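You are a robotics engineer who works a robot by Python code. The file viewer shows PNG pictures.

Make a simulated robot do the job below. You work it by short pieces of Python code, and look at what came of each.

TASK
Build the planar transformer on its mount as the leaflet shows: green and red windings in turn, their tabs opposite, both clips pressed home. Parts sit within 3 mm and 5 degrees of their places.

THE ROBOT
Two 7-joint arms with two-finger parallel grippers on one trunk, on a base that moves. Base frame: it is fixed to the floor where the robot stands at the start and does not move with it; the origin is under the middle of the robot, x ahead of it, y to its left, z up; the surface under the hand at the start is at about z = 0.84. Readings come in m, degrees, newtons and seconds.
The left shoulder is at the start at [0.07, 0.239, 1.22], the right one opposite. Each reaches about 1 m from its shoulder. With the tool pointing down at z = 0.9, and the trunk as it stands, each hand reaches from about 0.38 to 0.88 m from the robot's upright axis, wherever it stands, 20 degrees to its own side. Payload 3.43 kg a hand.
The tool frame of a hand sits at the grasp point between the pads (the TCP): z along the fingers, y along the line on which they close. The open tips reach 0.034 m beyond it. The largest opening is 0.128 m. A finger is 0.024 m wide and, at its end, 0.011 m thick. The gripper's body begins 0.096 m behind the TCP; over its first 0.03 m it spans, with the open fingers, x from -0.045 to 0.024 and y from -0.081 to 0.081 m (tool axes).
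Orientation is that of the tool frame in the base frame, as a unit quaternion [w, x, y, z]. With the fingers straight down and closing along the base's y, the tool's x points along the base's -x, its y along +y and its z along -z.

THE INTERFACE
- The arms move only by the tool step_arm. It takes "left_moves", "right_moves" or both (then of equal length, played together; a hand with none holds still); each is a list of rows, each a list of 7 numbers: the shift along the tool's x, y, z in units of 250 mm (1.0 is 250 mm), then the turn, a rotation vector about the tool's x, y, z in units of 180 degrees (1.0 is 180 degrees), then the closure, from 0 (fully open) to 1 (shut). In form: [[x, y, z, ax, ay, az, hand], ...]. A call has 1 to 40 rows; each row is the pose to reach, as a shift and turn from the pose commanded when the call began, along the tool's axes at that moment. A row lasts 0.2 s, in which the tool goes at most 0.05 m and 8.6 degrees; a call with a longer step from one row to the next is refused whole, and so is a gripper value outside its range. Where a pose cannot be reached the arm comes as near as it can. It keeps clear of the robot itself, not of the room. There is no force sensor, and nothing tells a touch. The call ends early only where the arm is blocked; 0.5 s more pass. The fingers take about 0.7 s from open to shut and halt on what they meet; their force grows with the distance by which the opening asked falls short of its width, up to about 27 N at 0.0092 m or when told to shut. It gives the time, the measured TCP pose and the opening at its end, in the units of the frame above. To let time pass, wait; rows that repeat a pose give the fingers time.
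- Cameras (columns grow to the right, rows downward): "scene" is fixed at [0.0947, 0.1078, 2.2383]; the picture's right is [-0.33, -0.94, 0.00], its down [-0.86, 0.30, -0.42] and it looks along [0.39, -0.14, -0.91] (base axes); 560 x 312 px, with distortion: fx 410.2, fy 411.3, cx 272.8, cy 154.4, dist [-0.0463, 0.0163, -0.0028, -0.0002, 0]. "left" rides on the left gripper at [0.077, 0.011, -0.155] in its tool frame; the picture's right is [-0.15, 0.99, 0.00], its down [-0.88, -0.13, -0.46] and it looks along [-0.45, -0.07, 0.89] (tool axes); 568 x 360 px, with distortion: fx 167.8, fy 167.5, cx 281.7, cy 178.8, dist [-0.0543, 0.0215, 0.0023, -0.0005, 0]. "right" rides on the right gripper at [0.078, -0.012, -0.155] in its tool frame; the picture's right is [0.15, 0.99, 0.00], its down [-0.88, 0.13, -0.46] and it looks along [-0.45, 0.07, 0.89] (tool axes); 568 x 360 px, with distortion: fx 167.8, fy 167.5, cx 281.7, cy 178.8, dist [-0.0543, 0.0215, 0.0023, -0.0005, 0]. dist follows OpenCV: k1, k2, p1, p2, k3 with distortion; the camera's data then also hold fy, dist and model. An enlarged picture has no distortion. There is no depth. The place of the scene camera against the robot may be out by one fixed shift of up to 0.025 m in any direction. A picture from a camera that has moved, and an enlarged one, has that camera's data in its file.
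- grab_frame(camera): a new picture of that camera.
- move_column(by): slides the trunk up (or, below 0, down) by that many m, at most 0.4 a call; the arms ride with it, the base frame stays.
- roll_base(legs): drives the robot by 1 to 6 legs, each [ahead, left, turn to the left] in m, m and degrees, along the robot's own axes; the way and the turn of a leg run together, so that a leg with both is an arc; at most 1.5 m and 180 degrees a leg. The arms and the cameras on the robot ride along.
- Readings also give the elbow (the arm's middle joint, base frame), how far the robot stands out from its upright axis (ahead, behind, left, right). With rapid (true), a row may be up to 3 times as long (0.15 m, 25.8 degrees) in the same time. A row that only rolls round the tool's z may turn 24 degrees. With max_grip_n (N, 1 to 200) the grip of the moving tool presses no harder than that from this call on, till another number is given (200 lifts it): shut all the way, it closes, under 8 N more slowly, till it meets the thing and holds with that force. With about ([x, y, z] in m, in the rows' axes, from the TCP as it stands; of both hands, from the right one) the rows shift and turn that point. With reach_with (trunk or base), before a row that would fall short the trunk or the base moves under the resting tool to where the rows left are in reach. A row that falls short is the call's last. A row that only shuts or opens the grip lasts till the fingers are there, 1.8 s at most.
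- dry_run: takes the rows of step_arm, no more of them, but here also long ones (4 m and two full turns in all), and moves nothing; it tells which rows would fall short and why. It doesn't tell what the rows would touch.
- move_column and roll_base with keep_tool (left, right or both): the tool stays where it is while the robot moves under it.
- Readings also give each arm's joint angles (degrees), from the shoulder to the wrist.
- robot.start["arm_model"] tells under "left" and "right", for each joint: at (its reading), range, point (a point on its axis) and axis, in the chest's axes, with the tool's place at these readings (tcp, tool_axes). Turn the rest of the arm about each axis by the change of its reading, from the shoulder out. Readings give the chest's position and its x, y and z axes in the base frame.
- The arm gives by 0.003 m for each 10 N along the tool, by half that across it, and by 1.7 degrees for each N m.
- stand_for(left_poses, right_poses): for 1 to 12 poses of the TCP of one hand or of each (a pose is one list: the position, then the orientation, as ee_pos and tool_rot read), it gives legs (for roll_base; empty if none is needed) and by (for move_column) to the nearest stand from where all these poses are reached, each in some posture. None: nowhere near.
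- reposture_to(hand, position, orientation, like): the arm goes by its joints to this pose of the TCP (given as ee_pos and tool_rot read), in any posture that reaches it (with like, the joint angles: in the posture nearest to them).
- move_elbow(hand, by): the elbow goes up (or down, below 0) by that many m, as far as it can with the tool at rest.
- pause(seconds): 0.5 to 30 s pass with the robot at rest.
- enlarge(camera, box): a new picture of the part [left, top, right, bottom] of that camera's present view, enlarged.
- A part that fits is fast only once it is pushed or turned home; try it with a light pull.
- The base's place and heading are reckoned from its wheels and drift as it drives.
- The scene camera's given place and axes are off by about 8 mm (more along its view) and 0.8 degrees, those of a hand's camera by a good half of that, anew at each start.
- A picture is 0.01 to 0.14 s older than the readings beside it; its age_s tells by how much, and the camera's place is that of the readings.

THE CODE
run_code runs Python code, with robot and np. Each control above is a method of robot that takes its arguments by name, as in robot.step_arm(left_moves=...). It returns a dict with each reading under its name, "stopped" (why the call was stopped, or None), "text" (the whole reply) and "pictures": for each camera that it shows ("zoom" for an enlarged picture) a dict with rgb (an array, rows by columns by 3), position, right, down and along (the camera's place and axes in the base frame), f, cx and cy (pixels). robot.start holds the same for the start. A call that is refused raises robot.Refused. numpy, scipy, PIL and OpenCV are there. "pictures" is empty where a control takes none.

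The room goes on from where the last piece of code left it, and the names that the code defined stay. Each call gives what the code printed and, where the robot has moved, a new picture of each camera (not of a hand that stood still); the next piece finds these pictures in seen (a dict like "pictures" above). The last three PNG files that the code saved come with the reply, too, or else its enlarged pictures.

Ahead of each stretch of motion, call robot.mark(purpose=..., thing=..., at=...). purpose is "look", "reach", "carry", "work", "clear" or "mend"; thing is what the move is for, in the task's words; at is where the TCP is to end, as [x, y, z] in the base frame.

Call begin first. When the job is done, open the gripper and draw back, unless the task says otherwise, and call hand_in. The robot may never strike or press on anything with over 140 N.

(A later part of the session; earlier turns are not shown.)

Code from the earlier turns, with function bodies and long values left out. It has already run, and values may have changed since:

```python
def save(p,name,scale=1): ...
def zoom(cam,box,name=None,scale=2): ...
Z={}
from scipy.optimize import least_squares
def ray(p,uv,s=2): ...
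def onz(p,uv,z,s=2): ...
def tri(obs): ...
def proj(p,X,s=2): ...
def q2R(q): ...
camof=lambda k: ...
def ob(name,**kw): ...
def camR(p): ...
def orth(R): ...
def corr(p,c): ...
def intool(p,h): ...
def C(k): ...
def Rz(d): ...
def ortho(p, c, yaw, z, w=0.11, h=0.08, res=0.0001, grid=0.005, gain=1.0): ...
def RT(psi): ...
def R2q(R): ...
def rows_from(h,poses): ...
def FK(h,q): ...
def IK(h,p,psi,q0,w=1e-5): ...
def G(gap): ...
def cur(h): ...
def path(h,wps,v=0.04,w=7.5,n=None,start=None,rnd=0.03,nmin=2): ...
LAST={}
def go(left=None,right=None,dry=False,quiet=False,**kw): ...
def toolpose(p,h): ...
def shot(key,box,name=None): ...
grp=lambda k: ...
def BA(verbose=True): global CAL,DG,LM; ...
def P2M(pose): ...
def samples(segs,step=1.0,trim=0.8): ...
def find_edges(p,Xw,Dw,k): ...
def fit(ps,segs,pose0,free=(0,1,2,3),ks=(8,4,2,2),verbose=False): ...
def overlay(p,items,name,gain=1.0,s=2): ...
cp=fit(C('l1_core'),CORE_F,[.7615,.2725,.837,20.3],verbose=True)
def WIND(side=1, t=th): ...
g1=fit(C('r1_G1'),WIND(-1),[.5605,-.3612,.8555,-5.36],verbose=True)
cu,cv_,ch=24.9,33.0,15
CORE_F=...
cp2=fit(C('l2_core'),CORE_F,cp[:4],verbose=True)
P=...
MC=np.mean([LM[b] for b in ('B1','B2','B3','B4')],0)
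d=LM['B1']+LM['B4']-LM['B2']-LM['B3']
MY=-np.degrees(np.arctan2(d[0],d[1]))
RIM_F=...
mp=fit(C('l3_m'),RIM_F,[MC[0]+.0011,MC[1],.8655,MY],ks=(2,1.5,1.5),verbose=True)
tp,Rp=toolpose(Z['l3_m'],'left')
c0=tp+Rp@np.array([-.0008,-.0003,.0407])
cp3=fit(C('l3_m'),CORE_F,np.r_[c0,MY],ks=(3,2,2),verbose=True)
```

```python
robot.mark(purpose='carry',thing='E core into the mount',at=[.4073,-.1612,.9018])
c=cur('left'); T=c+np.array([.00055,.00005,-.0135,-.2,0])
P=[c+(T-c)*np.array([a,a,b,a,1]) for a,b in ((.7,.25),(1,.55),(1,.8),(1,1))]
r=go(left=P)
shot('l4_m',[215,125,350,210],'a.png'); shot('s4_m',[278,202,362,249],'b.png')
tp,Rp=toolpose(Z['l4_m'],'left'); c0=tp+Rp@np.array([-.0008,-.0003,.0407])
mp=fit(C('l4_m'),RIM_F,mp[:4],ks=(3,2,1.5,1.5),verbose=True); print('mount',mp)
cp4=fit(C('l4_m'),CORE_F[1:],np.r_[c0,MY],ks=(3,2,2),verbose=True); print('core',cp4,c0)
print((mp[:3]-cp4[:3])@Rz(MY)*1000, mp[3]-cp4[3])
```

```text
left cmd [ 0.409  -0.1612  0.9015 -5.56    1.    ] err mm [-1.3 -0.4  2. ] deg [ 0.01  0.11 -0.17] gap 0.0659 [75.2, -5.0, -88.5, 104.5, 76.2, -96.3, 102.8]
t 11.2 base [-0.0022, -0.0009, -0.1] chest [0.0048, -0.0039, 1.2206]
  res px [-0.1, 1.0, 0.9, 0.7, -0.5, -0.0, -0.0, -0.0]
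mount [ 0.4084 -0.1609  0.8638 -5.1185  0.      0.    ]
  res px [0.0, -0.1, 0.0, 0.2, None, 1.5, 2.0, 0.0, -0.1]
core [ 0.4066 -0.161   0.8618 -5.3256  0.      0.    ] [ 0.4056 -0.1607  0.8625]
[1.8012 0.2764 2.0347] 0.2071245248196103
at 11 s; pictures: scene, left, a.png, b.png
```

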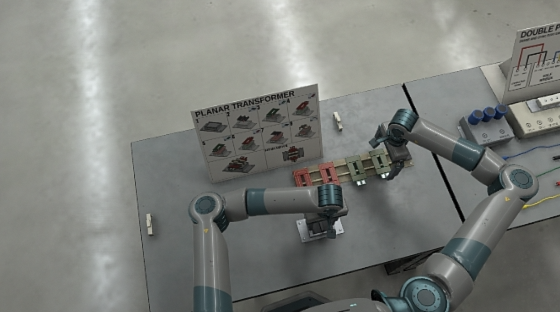

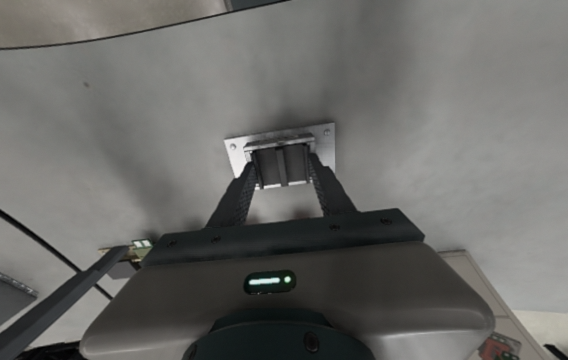

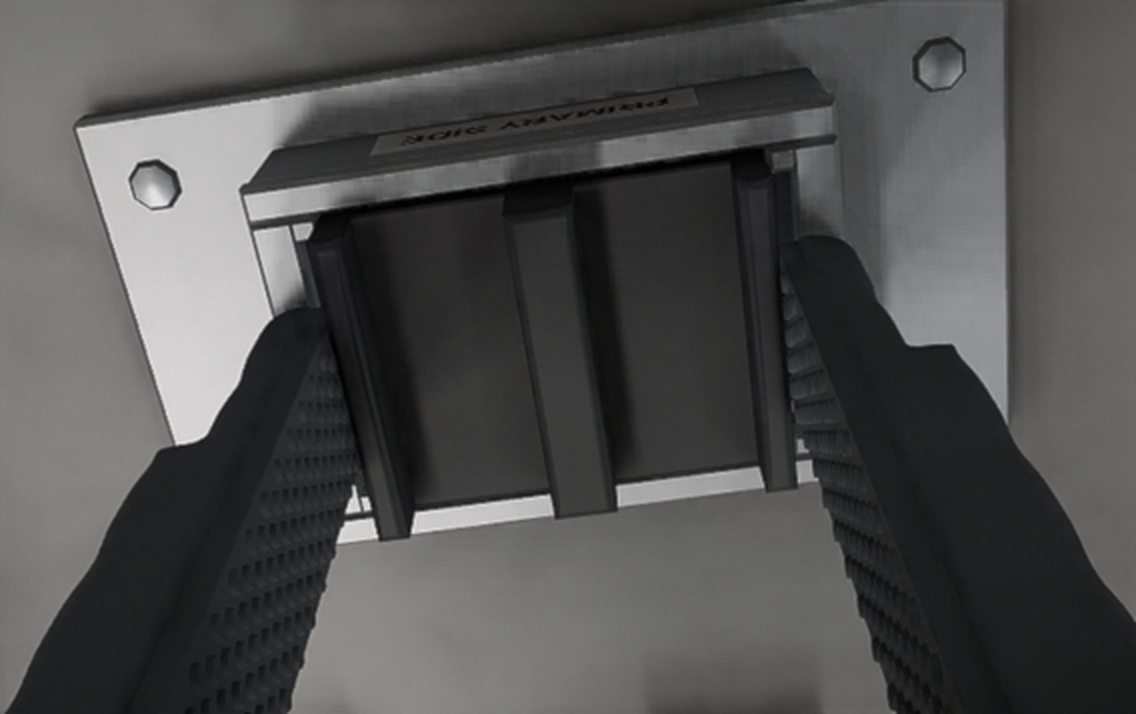

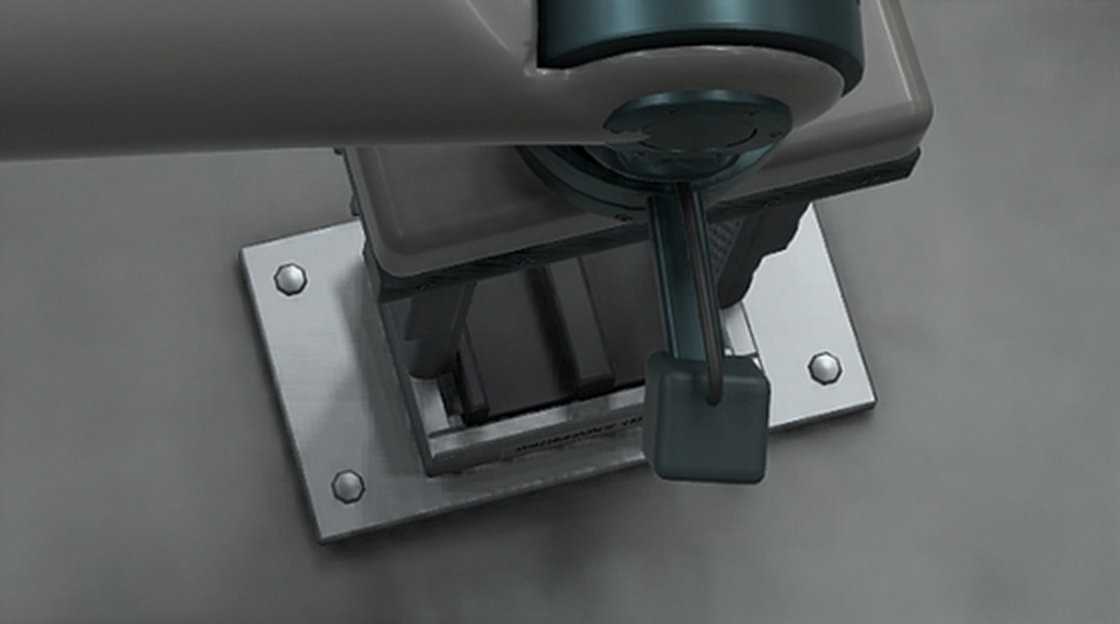

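```python
p=C('l_mount'); print((np.array(p['position'])-np.r_[MC[:2],.865])@Rz(MY))
c=MC+Rz(MY)@np.array([.022,-.03,0])
save(ortho(p,c,MY,0.865,w=.04,h=.03,res=.00004,grid=.001,gain=1.5),'a.png')
save(ortho(C('l4_m'),mp,MY,0.865,gain=1.6),'b.png')
shot('l4_z',[234,125,329,185],'c.png');
```

```text
[0.1864 0.3934 0.3896]
at 11 s; pictures: a.png, b.png, c.png
```

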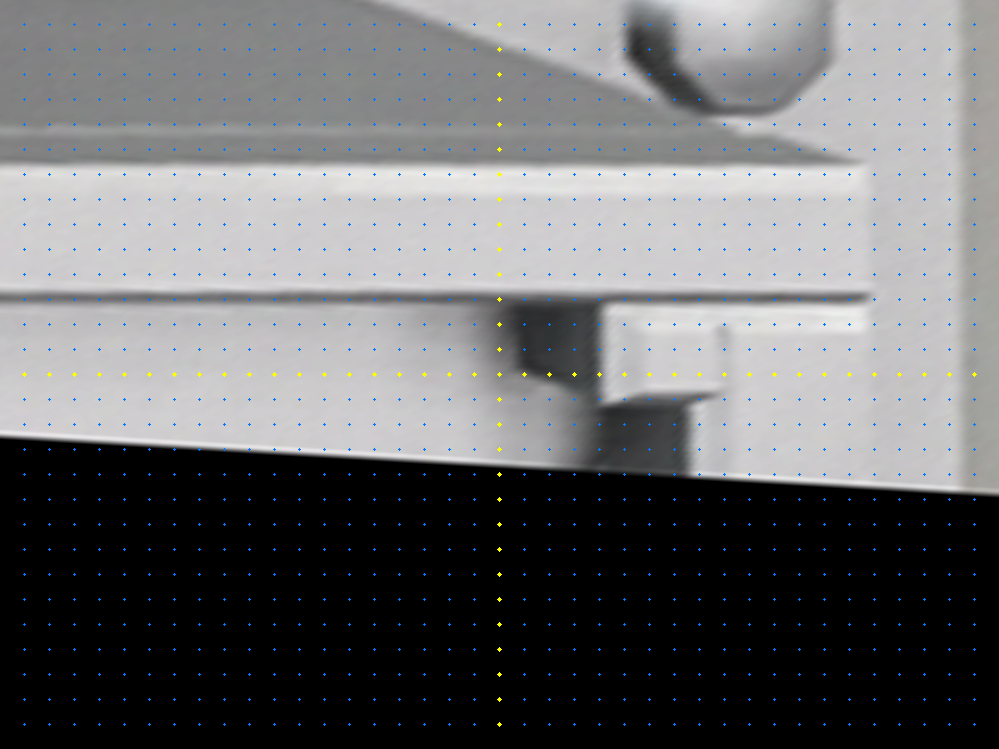

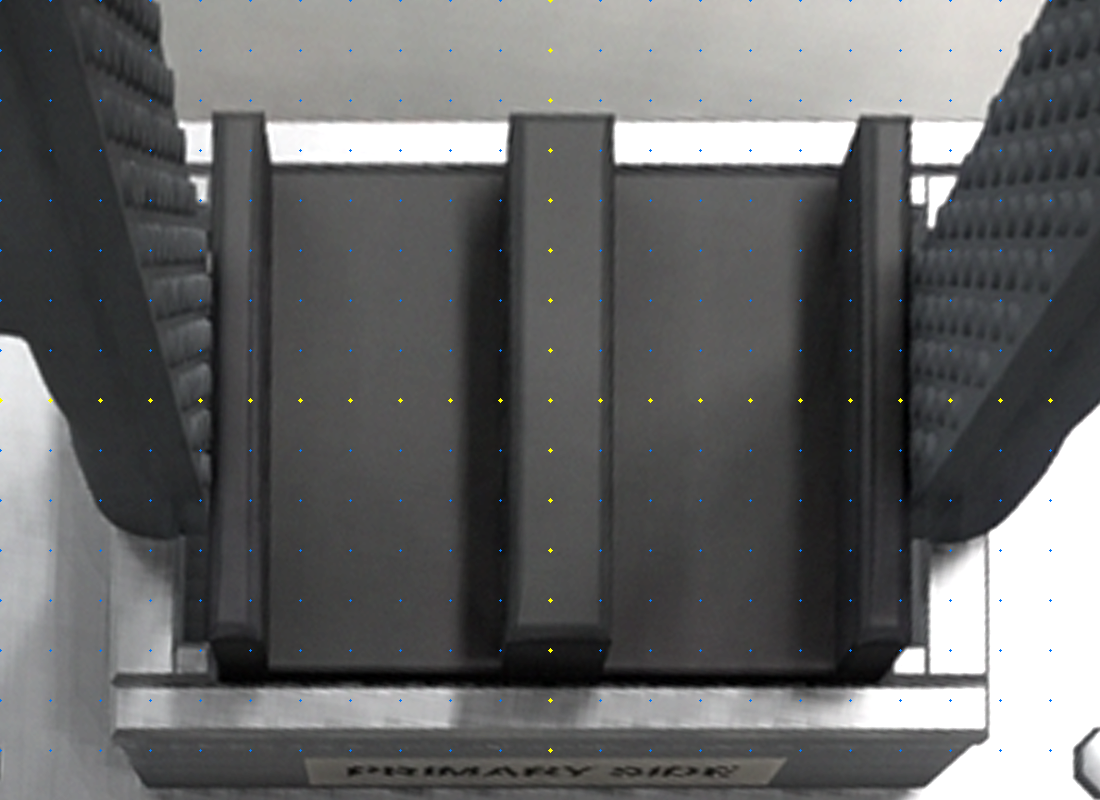

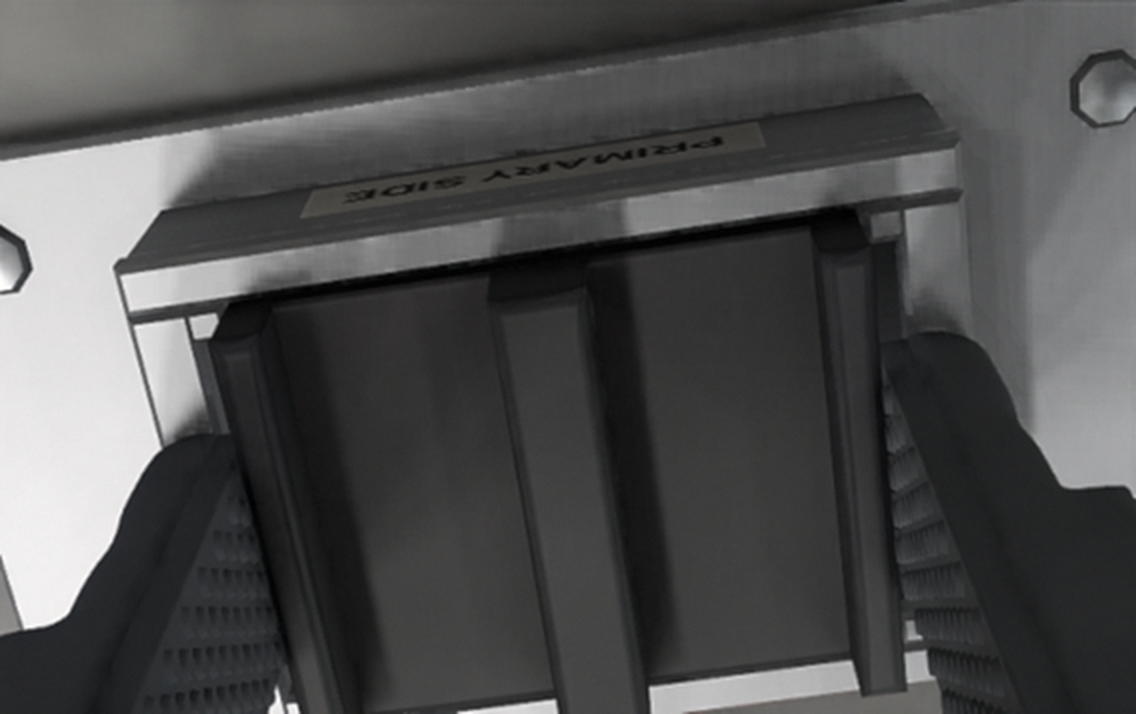

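```python
wu,wv,wt,tv,su,sv,th=47.1,27.3,67.2,17.05,25.6,5.65,2.3
g1=fit(C('r1_G1'),WIND(-1),g1[:4],ks=(2,1.5,1.5),verbose=True); print('G1',g1)
g2=fit(C('r1_G2'),WIND(1)[:8],[.5560,-.4541,.8560,-5.36],ks=(2.5,2,1.5,1.5),verbose=True); print('G2',g2)
overlay(C('r1_G2'),[(WIND(1),g2)],'a.png')
save(ortho(C('r1_G1'),g1,g1[3],g1[2],w=.07,h=.15,res=.00012),'b.png')
print(toolpose(Z['r1_G2'],'right'),Z['r1_G2']['ee'])
q=np.array(LAST['left_joint angles'])
for x,y,z,psi in [(.5,.1,.97,40),(.601,.388,.93,83.5),(.601,.388,.897,83.5)]:
    q,e=IK('left',np.array([x,y,z]),psi,q); print((x,y,z,psi),q.round(0),round(e,4),FK('left',q)[2][3])
save(Z['l1_clip'],'c.png',2)
```

```text
res px [-0.0, -0.1, 0.0, -0.0, 0.2, -0.1, 0.3, -0.2, -0.3, 0.6, 1.0, -0.4]
G1 [ 0.5604 -0.3615  0.8561 -5.3762  0.      0.    ]
  res px [-0.5, 0.2, -0.1, 0.1, -0.5, 0.2, 0.5, -0.3]
G2 [ 0.5558 -0.4547  0.8562 -5.3706  0.      0.    ]
(array([ 0.5449, -0.4512,  0.9208]), array([[ 0.0894,  0.996 , -0.0016],
       [ 0.996 , -0.0894,  0.0056],
       [ 0.0054, -0.0021, -1.    ]])) [ 0.5443 -0.451   0.9222]
(0.5, 0.1, 0.97, 40) [  79.   31.  -79.  119.   85. -100.  127.] 0.0 [0.4478 0.43   1.1533]
(0.601, 0.388, 0.93, 83.5) [ 75.  57. -77.  98.  82. -92. 124.] 0.0 [0.3226 0.58   1.1589]
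(0.601, 0.388, 0.897, 83.5) [ 72.  57. -78.  97.  80. -89. 123.] 0.0 [0.3215 0.5782 1.1457]
at 11 s; pictures: a.png, b.png, c.png
```

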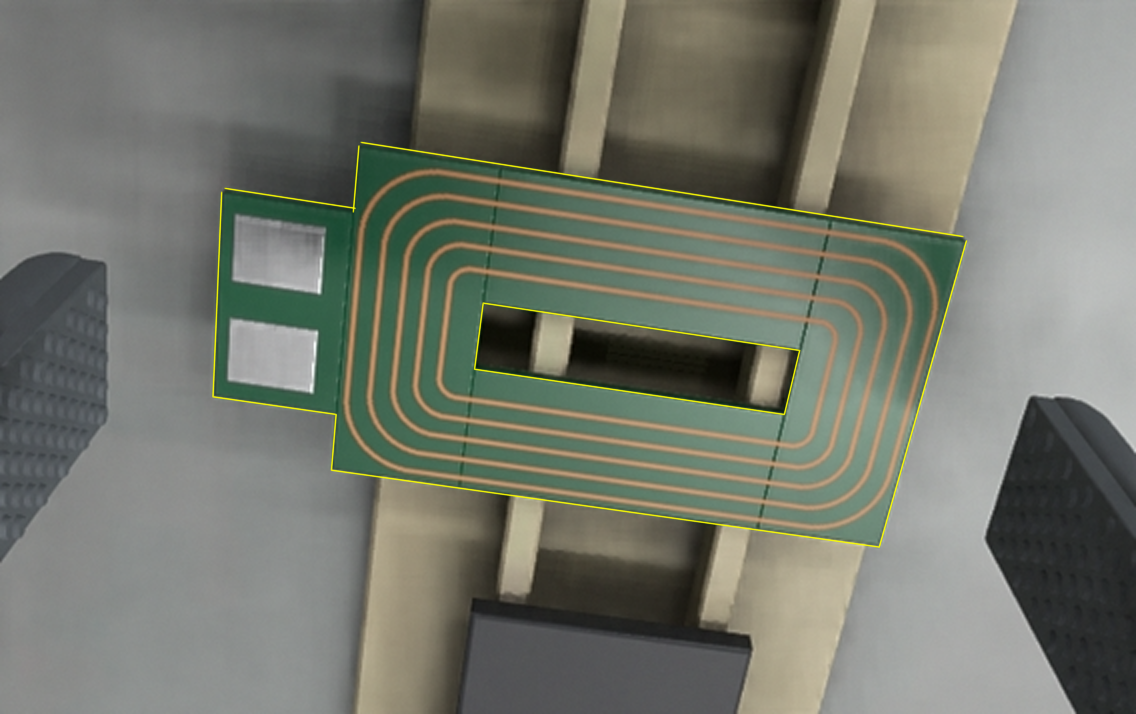

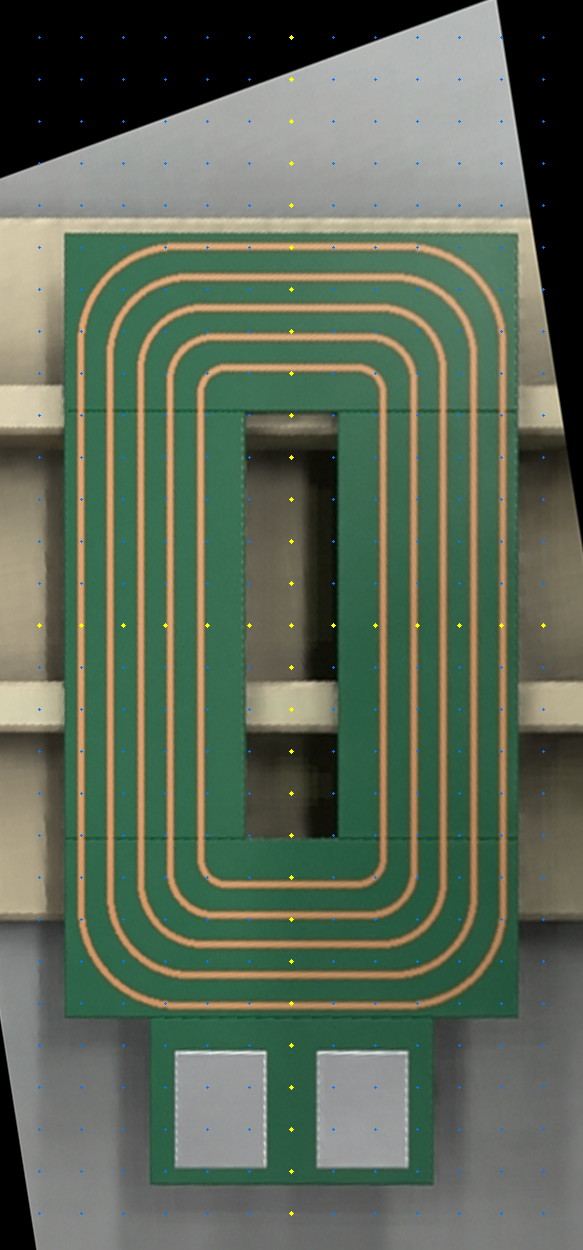

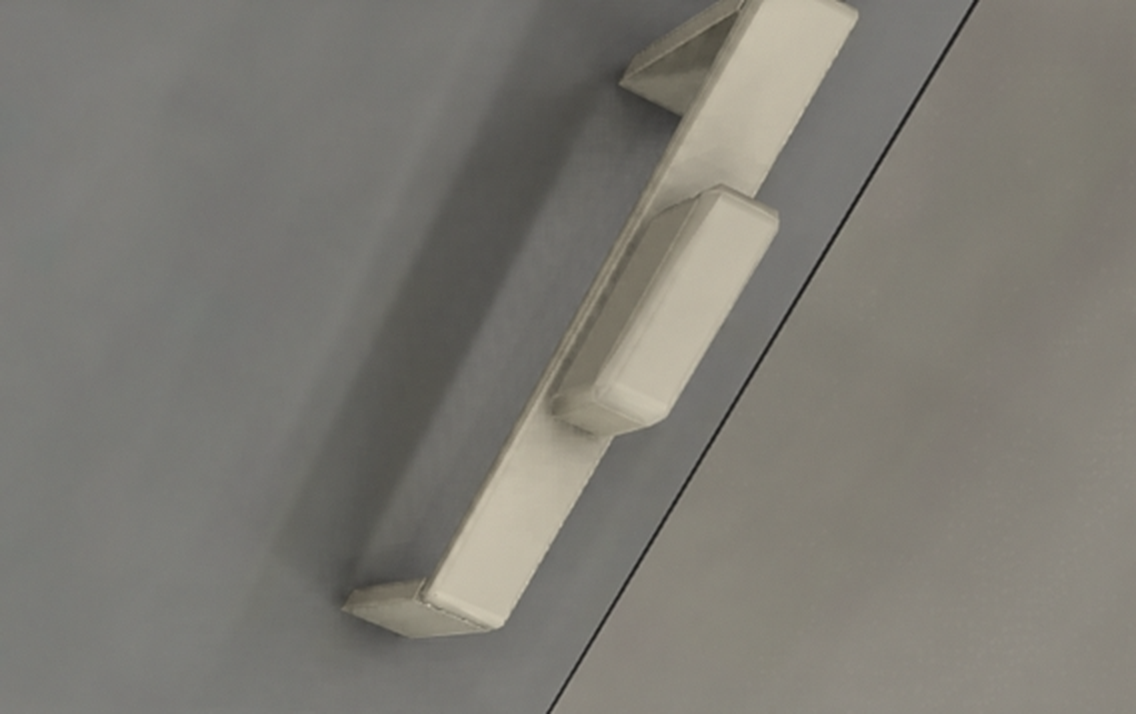

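```python
robot.mark(purpose='clear',thing='E core',at=[.6015,.3886,.93])
c=cur('left'); o=c.copy(); o[4]=G(.082)
P=[o]+path('left',[(c[0],c[1],.965,c[3],G(.082)),(.6032,.3886,.975,83.5,G(.046)),(.6032,.3886,.93,83.5,G(.046))],start=o,v=.045,rnd=.045)
print(len(P)); go(left=P,dry=True)
r=go(left=P)
shot('s5_m',[278,202,362,249],'a.png'); shot('l5_clip',[234,115,329,175],'b.png');
```

```text
18
every row is in reach
left cmd [ 0.6032  0.3886  0.93   83.5     0.6406] err mm [-1.5  0.7  0.1] deg [0.26 0.23 0.18] gap 0.0463 [78.2, 57.7, -80.6, 99.0, 83.5, -90.5, 124.5]
t 15.8 base [-0.0022, -0.0009, -0.1] chest [0.005, -0.0009, 1.2159]
at 16 s; pictures: scene, left, a.png, b.png
```

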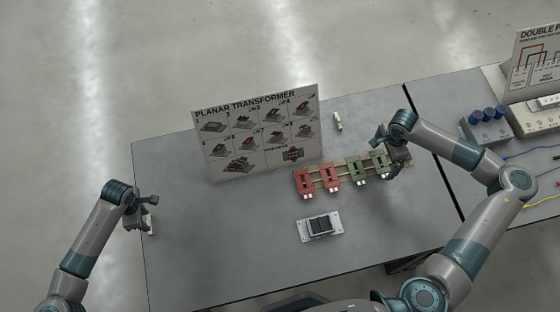

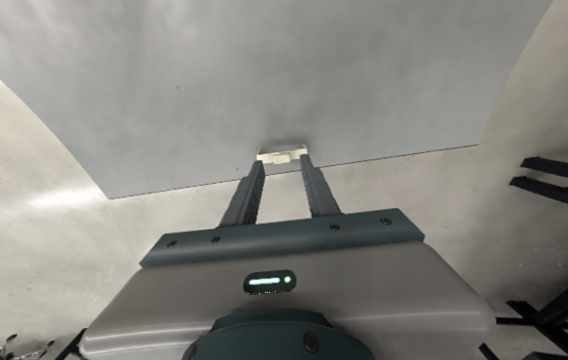

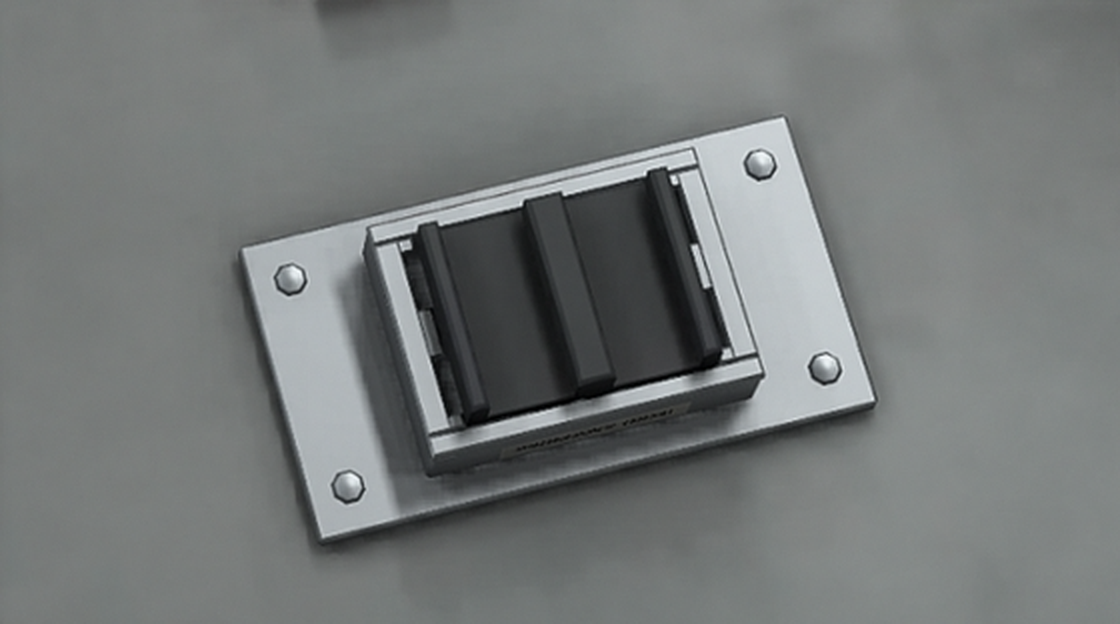

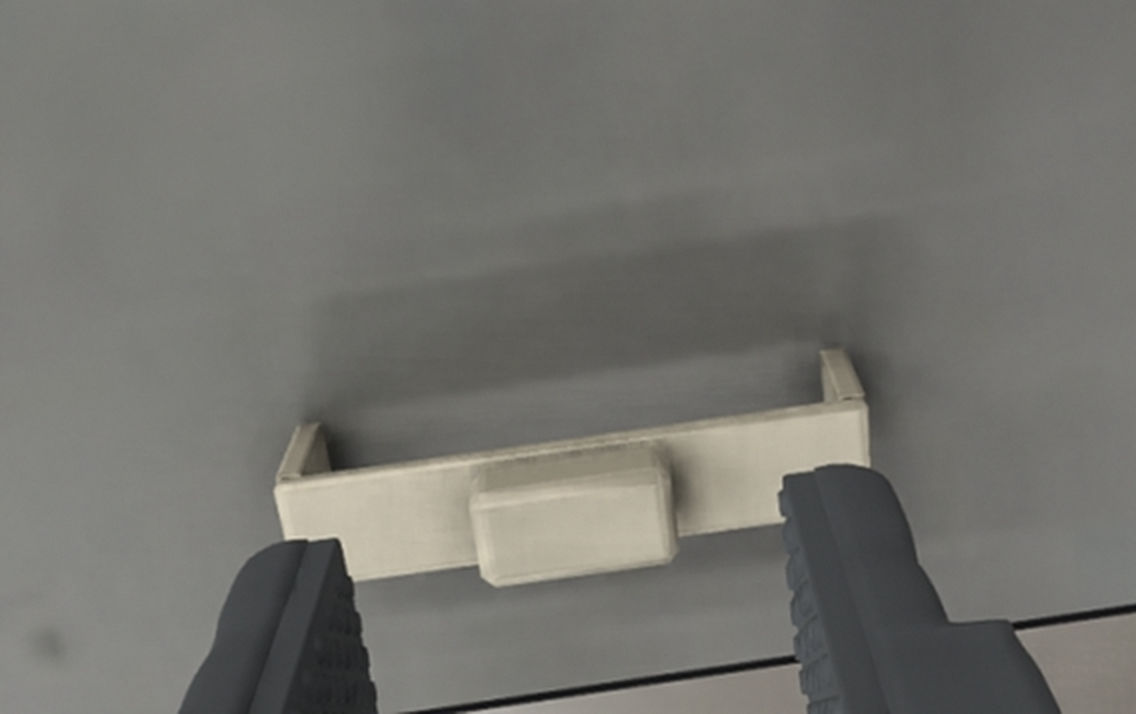

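```python
robot.mark(purpose='reach',thing='first green winding',at=[.5457,-.4536,.8853])
T=(.5454,-.4548,.8843,-95.55)
P=path('right',[T+(0.0,)],v=.014)
P.append(np.array(T+(1.0,)))
r=go(right=P,max_grip_n=15)
shot('r6_w',[215,130,345,212],'a.png')
tp,Rp=toolpose(Z['r6_w'],'right'); print(tp)
def TL(k): return corr(intool(Z[k],camof(k)),CAL[camof(k)])
def hand(k):
    # the picture's camera as placed by the commanded pose (free of reading noise)
    p=TL(k); c=Z[k]['cmd']; R=RT(c[3]); q=dict(p); q['position']=c[:3]+R@p['position']
    for a in ('right','down','along'): q[a]=R@p[a]
    return q
w=fit(hand('r6_w'),WIND(1)[:8],[T[0]+.01,T[1]-.001,.8548,-5.5],ks=(4,2.5,1.5,1.5),verbose=True); print(w,(w[:3]-T[:3])@Rz(T[3]+90)*1000)
overlay(hand('r6_w'),[(WIND(1),w)],'b.png')
```

```text
right cmd [  0.5454  -0.4548   0.8843 -95.55     1.    ] err mm [0.3 1.2 1.9] deg [ 0.08 -0.08 -0.2 ] gap 0.1132 [74.9, 68.3, -84.8, 104.4, -97.8, 82.5, -48.0]
t 18.9 base [-0.0022, -0.0009, -0.1] chest [0.0049, -0.0008, 1.2159]
[ 0.5451 -0.4549  0.8847]
  res px [-0.7, 0.1, -0.3, 0.2, -0.4, 0.3, 1.1, -0.5]
[ 0.5552 -0.4572  0.8544 -5.4801  0.      0.    ] [ 10.0326  -1.4656 -29.8809]
at 19 s; pictures: scene, right, a.png, b.png
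```

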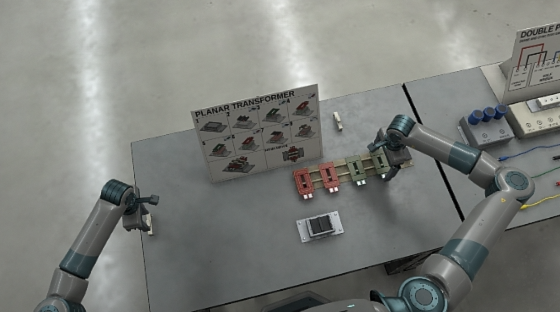

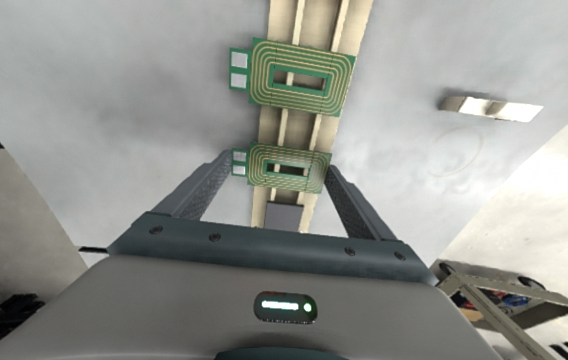

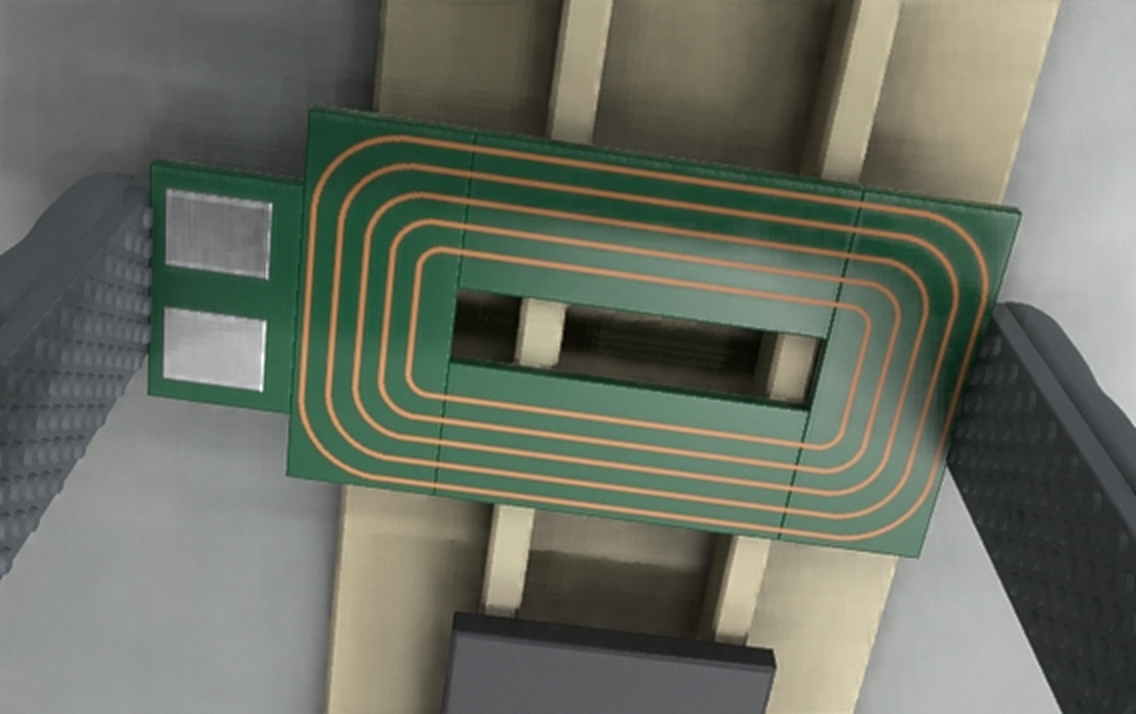

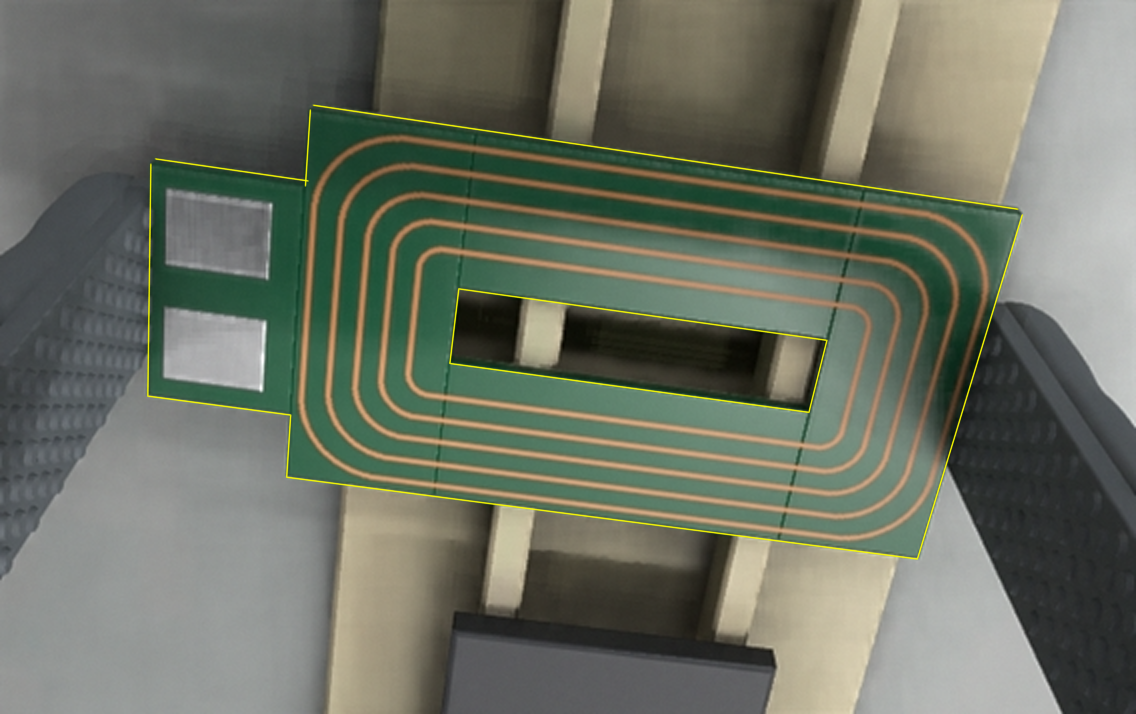

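```python
robot.mark(purpose='carry',thing='first green winding to the core',at=[.397,-.159,.9134])
c=cur('right')
P=path('right',[(c[0],c[1],.94,c[3],1),(.3968,-.1597,.945,-95.45,1),(.3968,-.1597,.9125,-95.45,1)],v=.036,rnd=.04)
print(len(P)); go(right=P,dry=True)
r=go(right=P)
shot('r7_w',[215,115,350,225],'a.png'); shot('s7_m',[278,202,362,249],'b.png'); shot('r7_z',[240,135,335,195],'c.png');
```

```text
13
every row is in reach
right cmd [  0.3968  -0.1597   0.9125 -95.45     1.    ] err mm [0.1 1.6 1.8] deg [-0.01 -0.16 -0.3 ] gap 0.1132 [75.8, 40.9, -87.1, 139.3, -102.3, 94.0, 13.3]
t 21.9 base [-0.0022, -0.0009, -0.1] chest [0.0048, 0.0003, 1.2183]
at 22 s; pictures: scene, right, a.png, b.png, c.png
```

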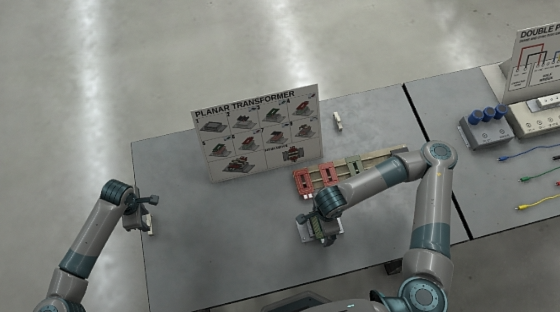

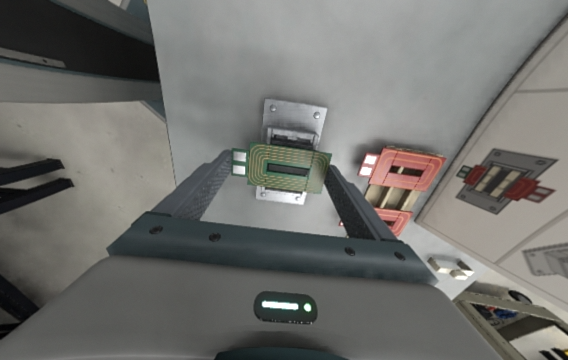

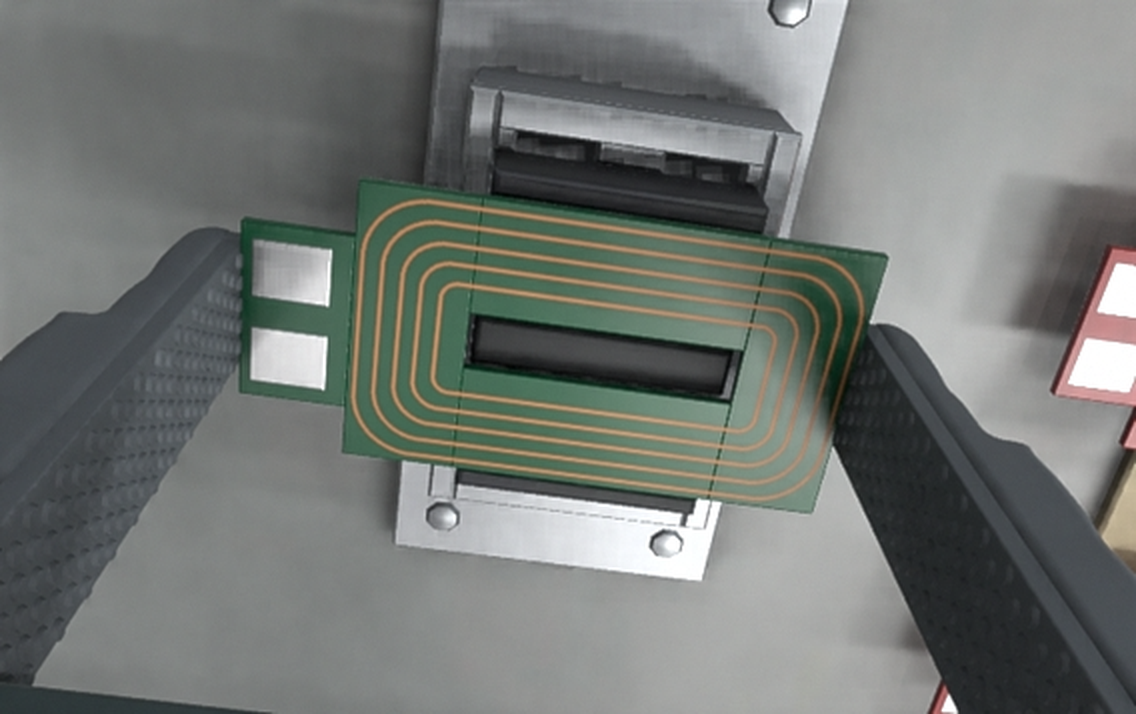

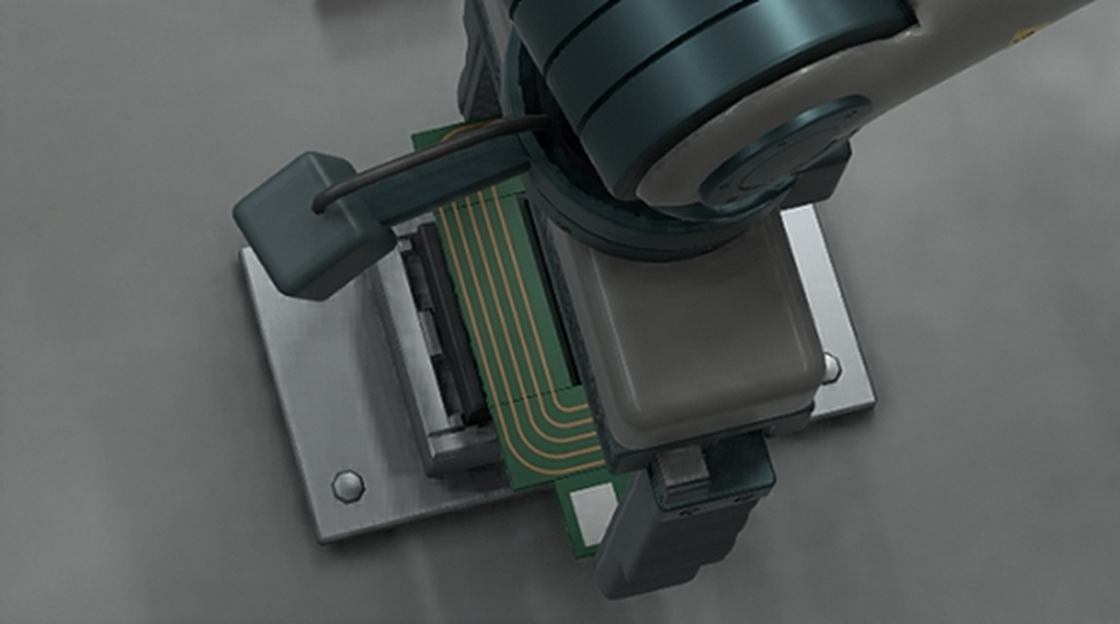

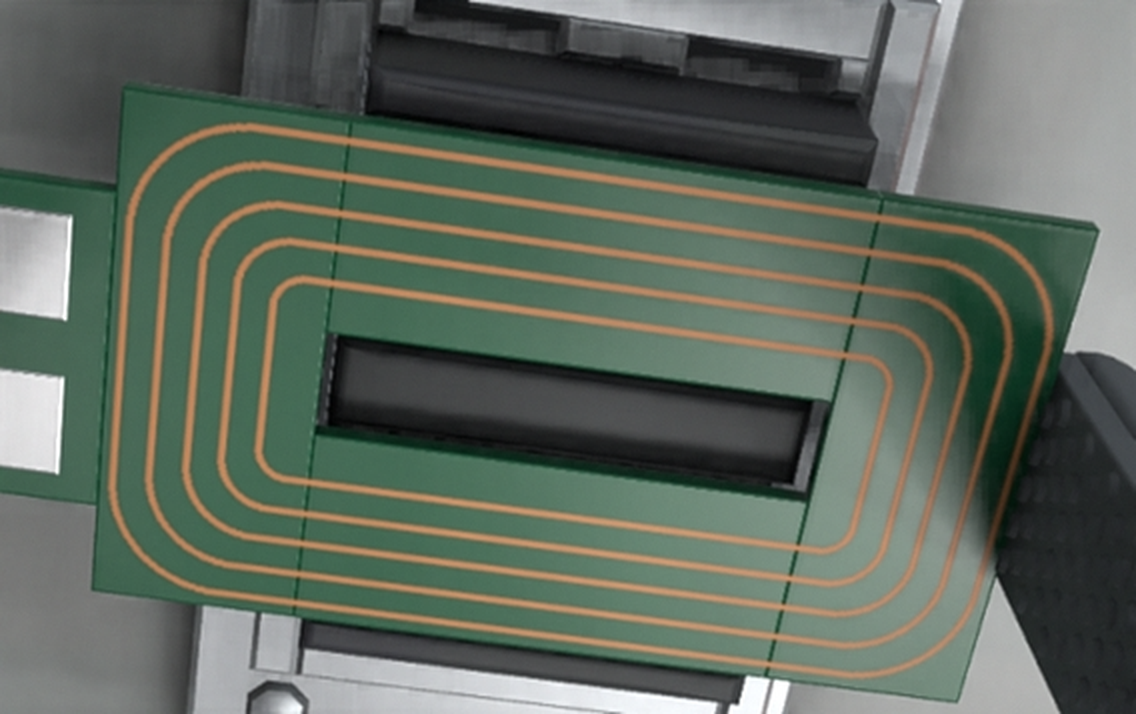

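```python
shot('r7_all',[215,92,360,212])
def pnp(p,pts,pose0,free=(0,1,2,3)):
    pose=np.r_[pose0,np.zeros(6-len(pose0))].astype(float); free=list(free); sc=np.array([.001,.001,.001,1,1,1])
    X=np.array([a for a,b in pts])/1000.; U=np.array([b for a,b in pts],float)
    def res(x):
        q=pose.copy(); q[free]+=x*sc[free]; R,t=P2M(q); return (proj(p,X@R.T+t)-U).ravel()
    s=least_squares(res,np.zeros(len(free))); pose[free]+=s.x*sc[free]; print('  pnp res',s.fun.round(1)); return pose
p=hand('r7_z'); T=cur('right')
w=fit([hand('r7_w'),p],[WIND(1)[:8]]*2,np.r_[T[:3]+Rz(T[3]+90)@np.array([.010,-.0015,-.0299]),-5.4],ks=(2,1.5,1.5),verbose=True); print(w,(w[:3]-T[:3])@Rz(T[3]+90)*1000)
m=pnp(hand('r7_w'),[((-39.4,-74.85,-24.3),(396,544)),((39.4,-74.85,-24.3),(702,581)),((-28.1,-64.4,-22.8),(442,516)),((28.1,-64.4,-22.8),(666,544)),((28.1,64.4,-22.8),(789,7)),((30.5,44,-.4),(802,133)),((-30.5,44,-.4),(470,85))],[.4068,-.1613,.865,-5.36]); print(m)
save(ortho(p,m,m[3],m[2]+.0115,w=.11,h=.08,gain=1.8),'a.png')
save(ortho(C('s5_m'),MC,MY,.8767,w=.11,h=.08,gain=1.8),'b.png')
save(Z['r7_all'],'c.png',2)
```

```text
res px [0.2, 0.3, 0.2, -0.3, -0.2, 0.1, -0.8, -0.2]
  res px [0.1, -0.1, 0.1, None, -0.7, -0.3, 0.5, 0.1]
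[ 0.4066 -0.1617  0.883  -5.3195  0.      0.    ] [  9.9298  -1.1113 -29.5475]
  pnp res [-1.3 -0.5 -0.7 -0.8  0.7  1.5  0.3  0.8  1.  -4.  -3.1  1.8  2.8  1.2]
[ 0.4067 -0.1636  0.8645 -5.0753  0.      0.    ]
at 22 s; pictures: a.png, b.png, c.png
```

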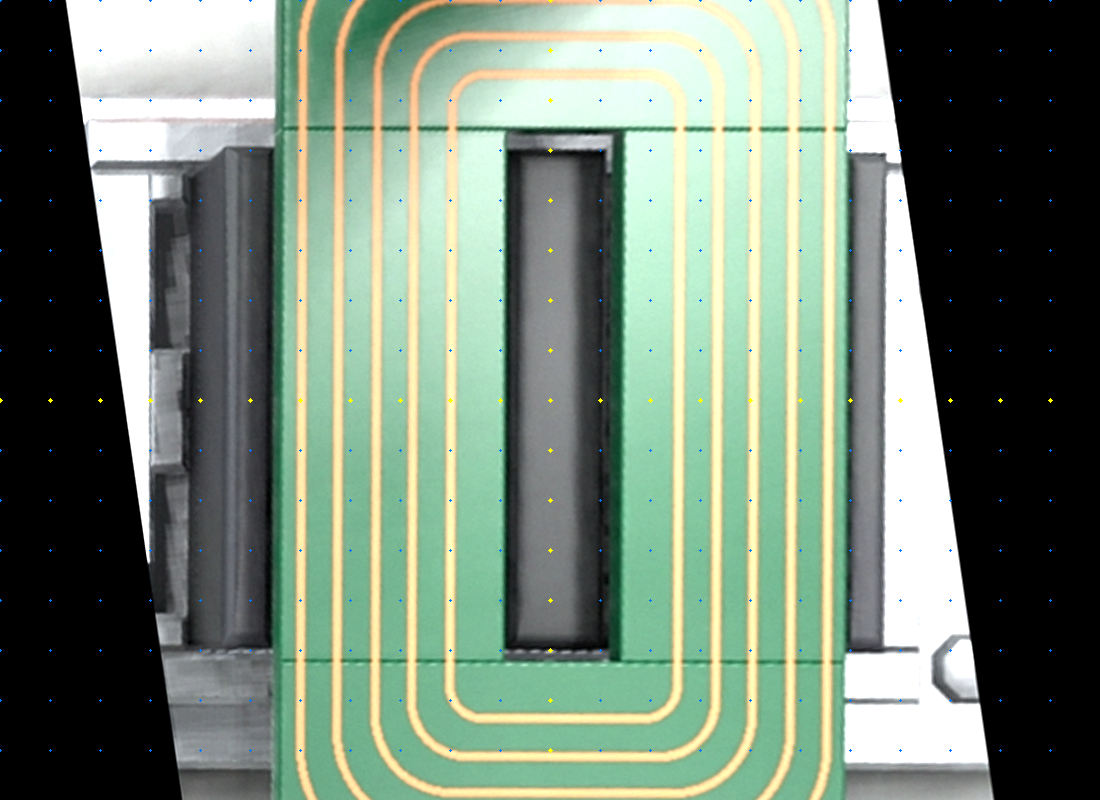

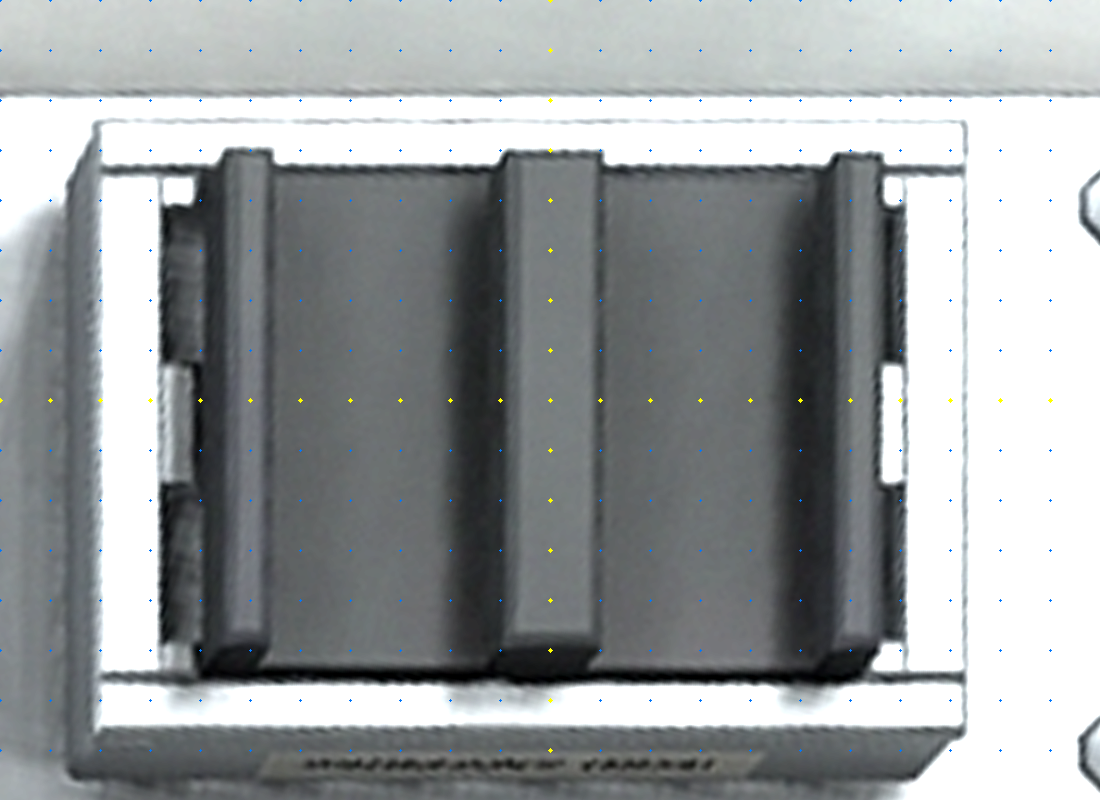

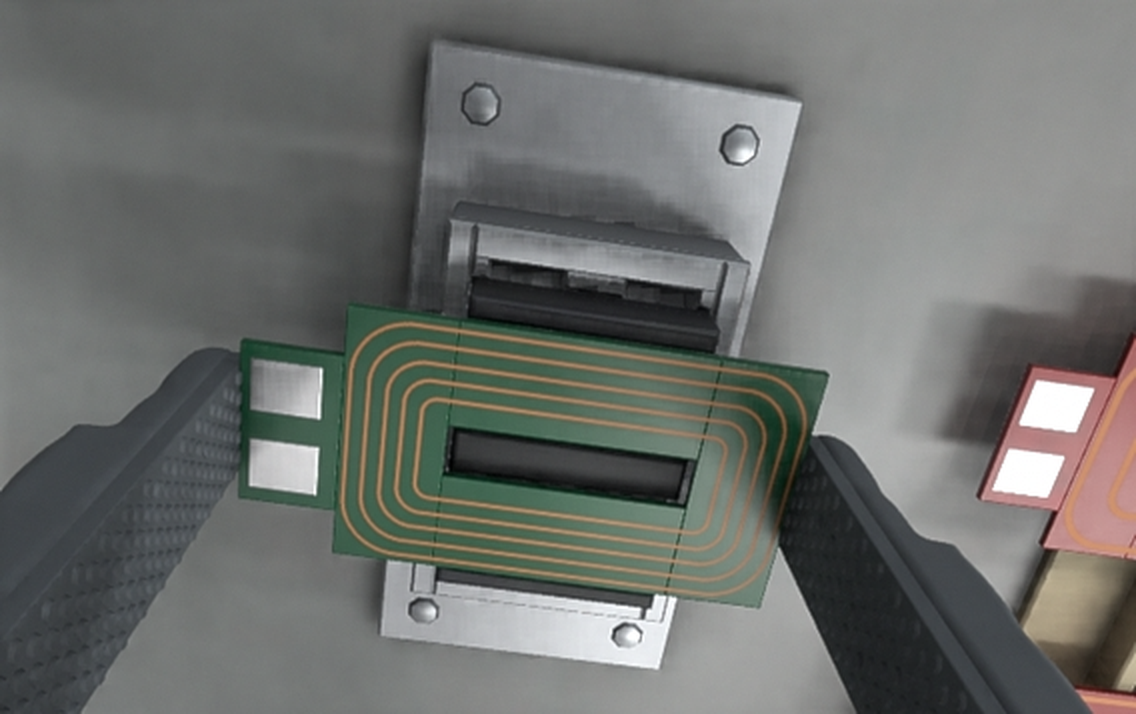

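```python
zt=-.4
def CORE_S(side=1):
    s=side
    return [((-cu,-s*cv_,zt),(cu,-s*cv_,zt)),((cu,-s*33,zt),(cu,-s*30,zt)),((-cu,-s*33,zt),(-cu,-s*30,zt)),((cu,s*33,zt),(cu,s*28.5,zt)),((-cu,s*33,zt),(-cu,s*28.5,zt)),((cu,-4,zt),(cu,4,zt)),((-cu,-4,zt),(-cu,4,zt))]
k=fit(p,CORE_S(1),[.4069,-.1641,.876,-5.5],free=(0,1,3),ks=(2,1.5,1.5),verbose=True); print(k,(k[:3]-w[:3])@Rz(MY)*1000,k[3]-w[3])
m2=pnp(hand('r7_all'),[((-39.4,-74.85,-24.3),(381,635)),((39.4,-74.85,-24.3),(659,669)),((-28.1,-64.4,-22.8),(423,610)),((28.1,-64.4,-22.8),(626,635)),((28.1,64.4,-22.8),(739,145)),((-28.1,64.4,-22.8),(480,103))],m[:4]); print(m2)
overlay(p,[(WIND(1),w),(CORE_S(1),k)],'a.png',1.5)
CORE_TOP=[((cu,-33,zt),(cu,-28,zt)),((cu,28,zt),(cu,33,zt)),((cu,-5,zt),(cu,5,zt)),((-cu,-33,zt),(cu,-33,zt)),((-cu,-5,zt),(cu,-5,zt)),((-cu,28,zt),(cu,28,zt))]
ks_=fit(C('s5_m'),CORE_TOP,np.r_[MC[:2],.8767,MY],free=(0,1,3),ks=(2,1.5),verbose=True); print(ks_,MC,MY)
```

```text
res px [-0.0, -0.1, 1.5, 0.3, -0.5, -0.0, 1.5]
[ 0.4069 -0.1644  0.876  -5.513   0.      0.    ] [ 0.5354 -2.6176 -6.9525] -0.1935152064547605
  pnp res [-0.9 -0.5 -0.7 -1.   0.6  1.   0.5  0.8 -0.1 -0.7  0.4  0.5]
[ 0.4066 -0.1638  0.8639 -5.1025  0.      0.    ]
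  res px [-0.2, 0.1, -0.0, -1.2, -0.0, 0.1]
[ 0.4074 -0.1606  0.8767 -5.8253  0.      0.    ] [ 0.407  -0.1613  0.8426] -5.311596620714218
at 22 s; pictures: a.png
```

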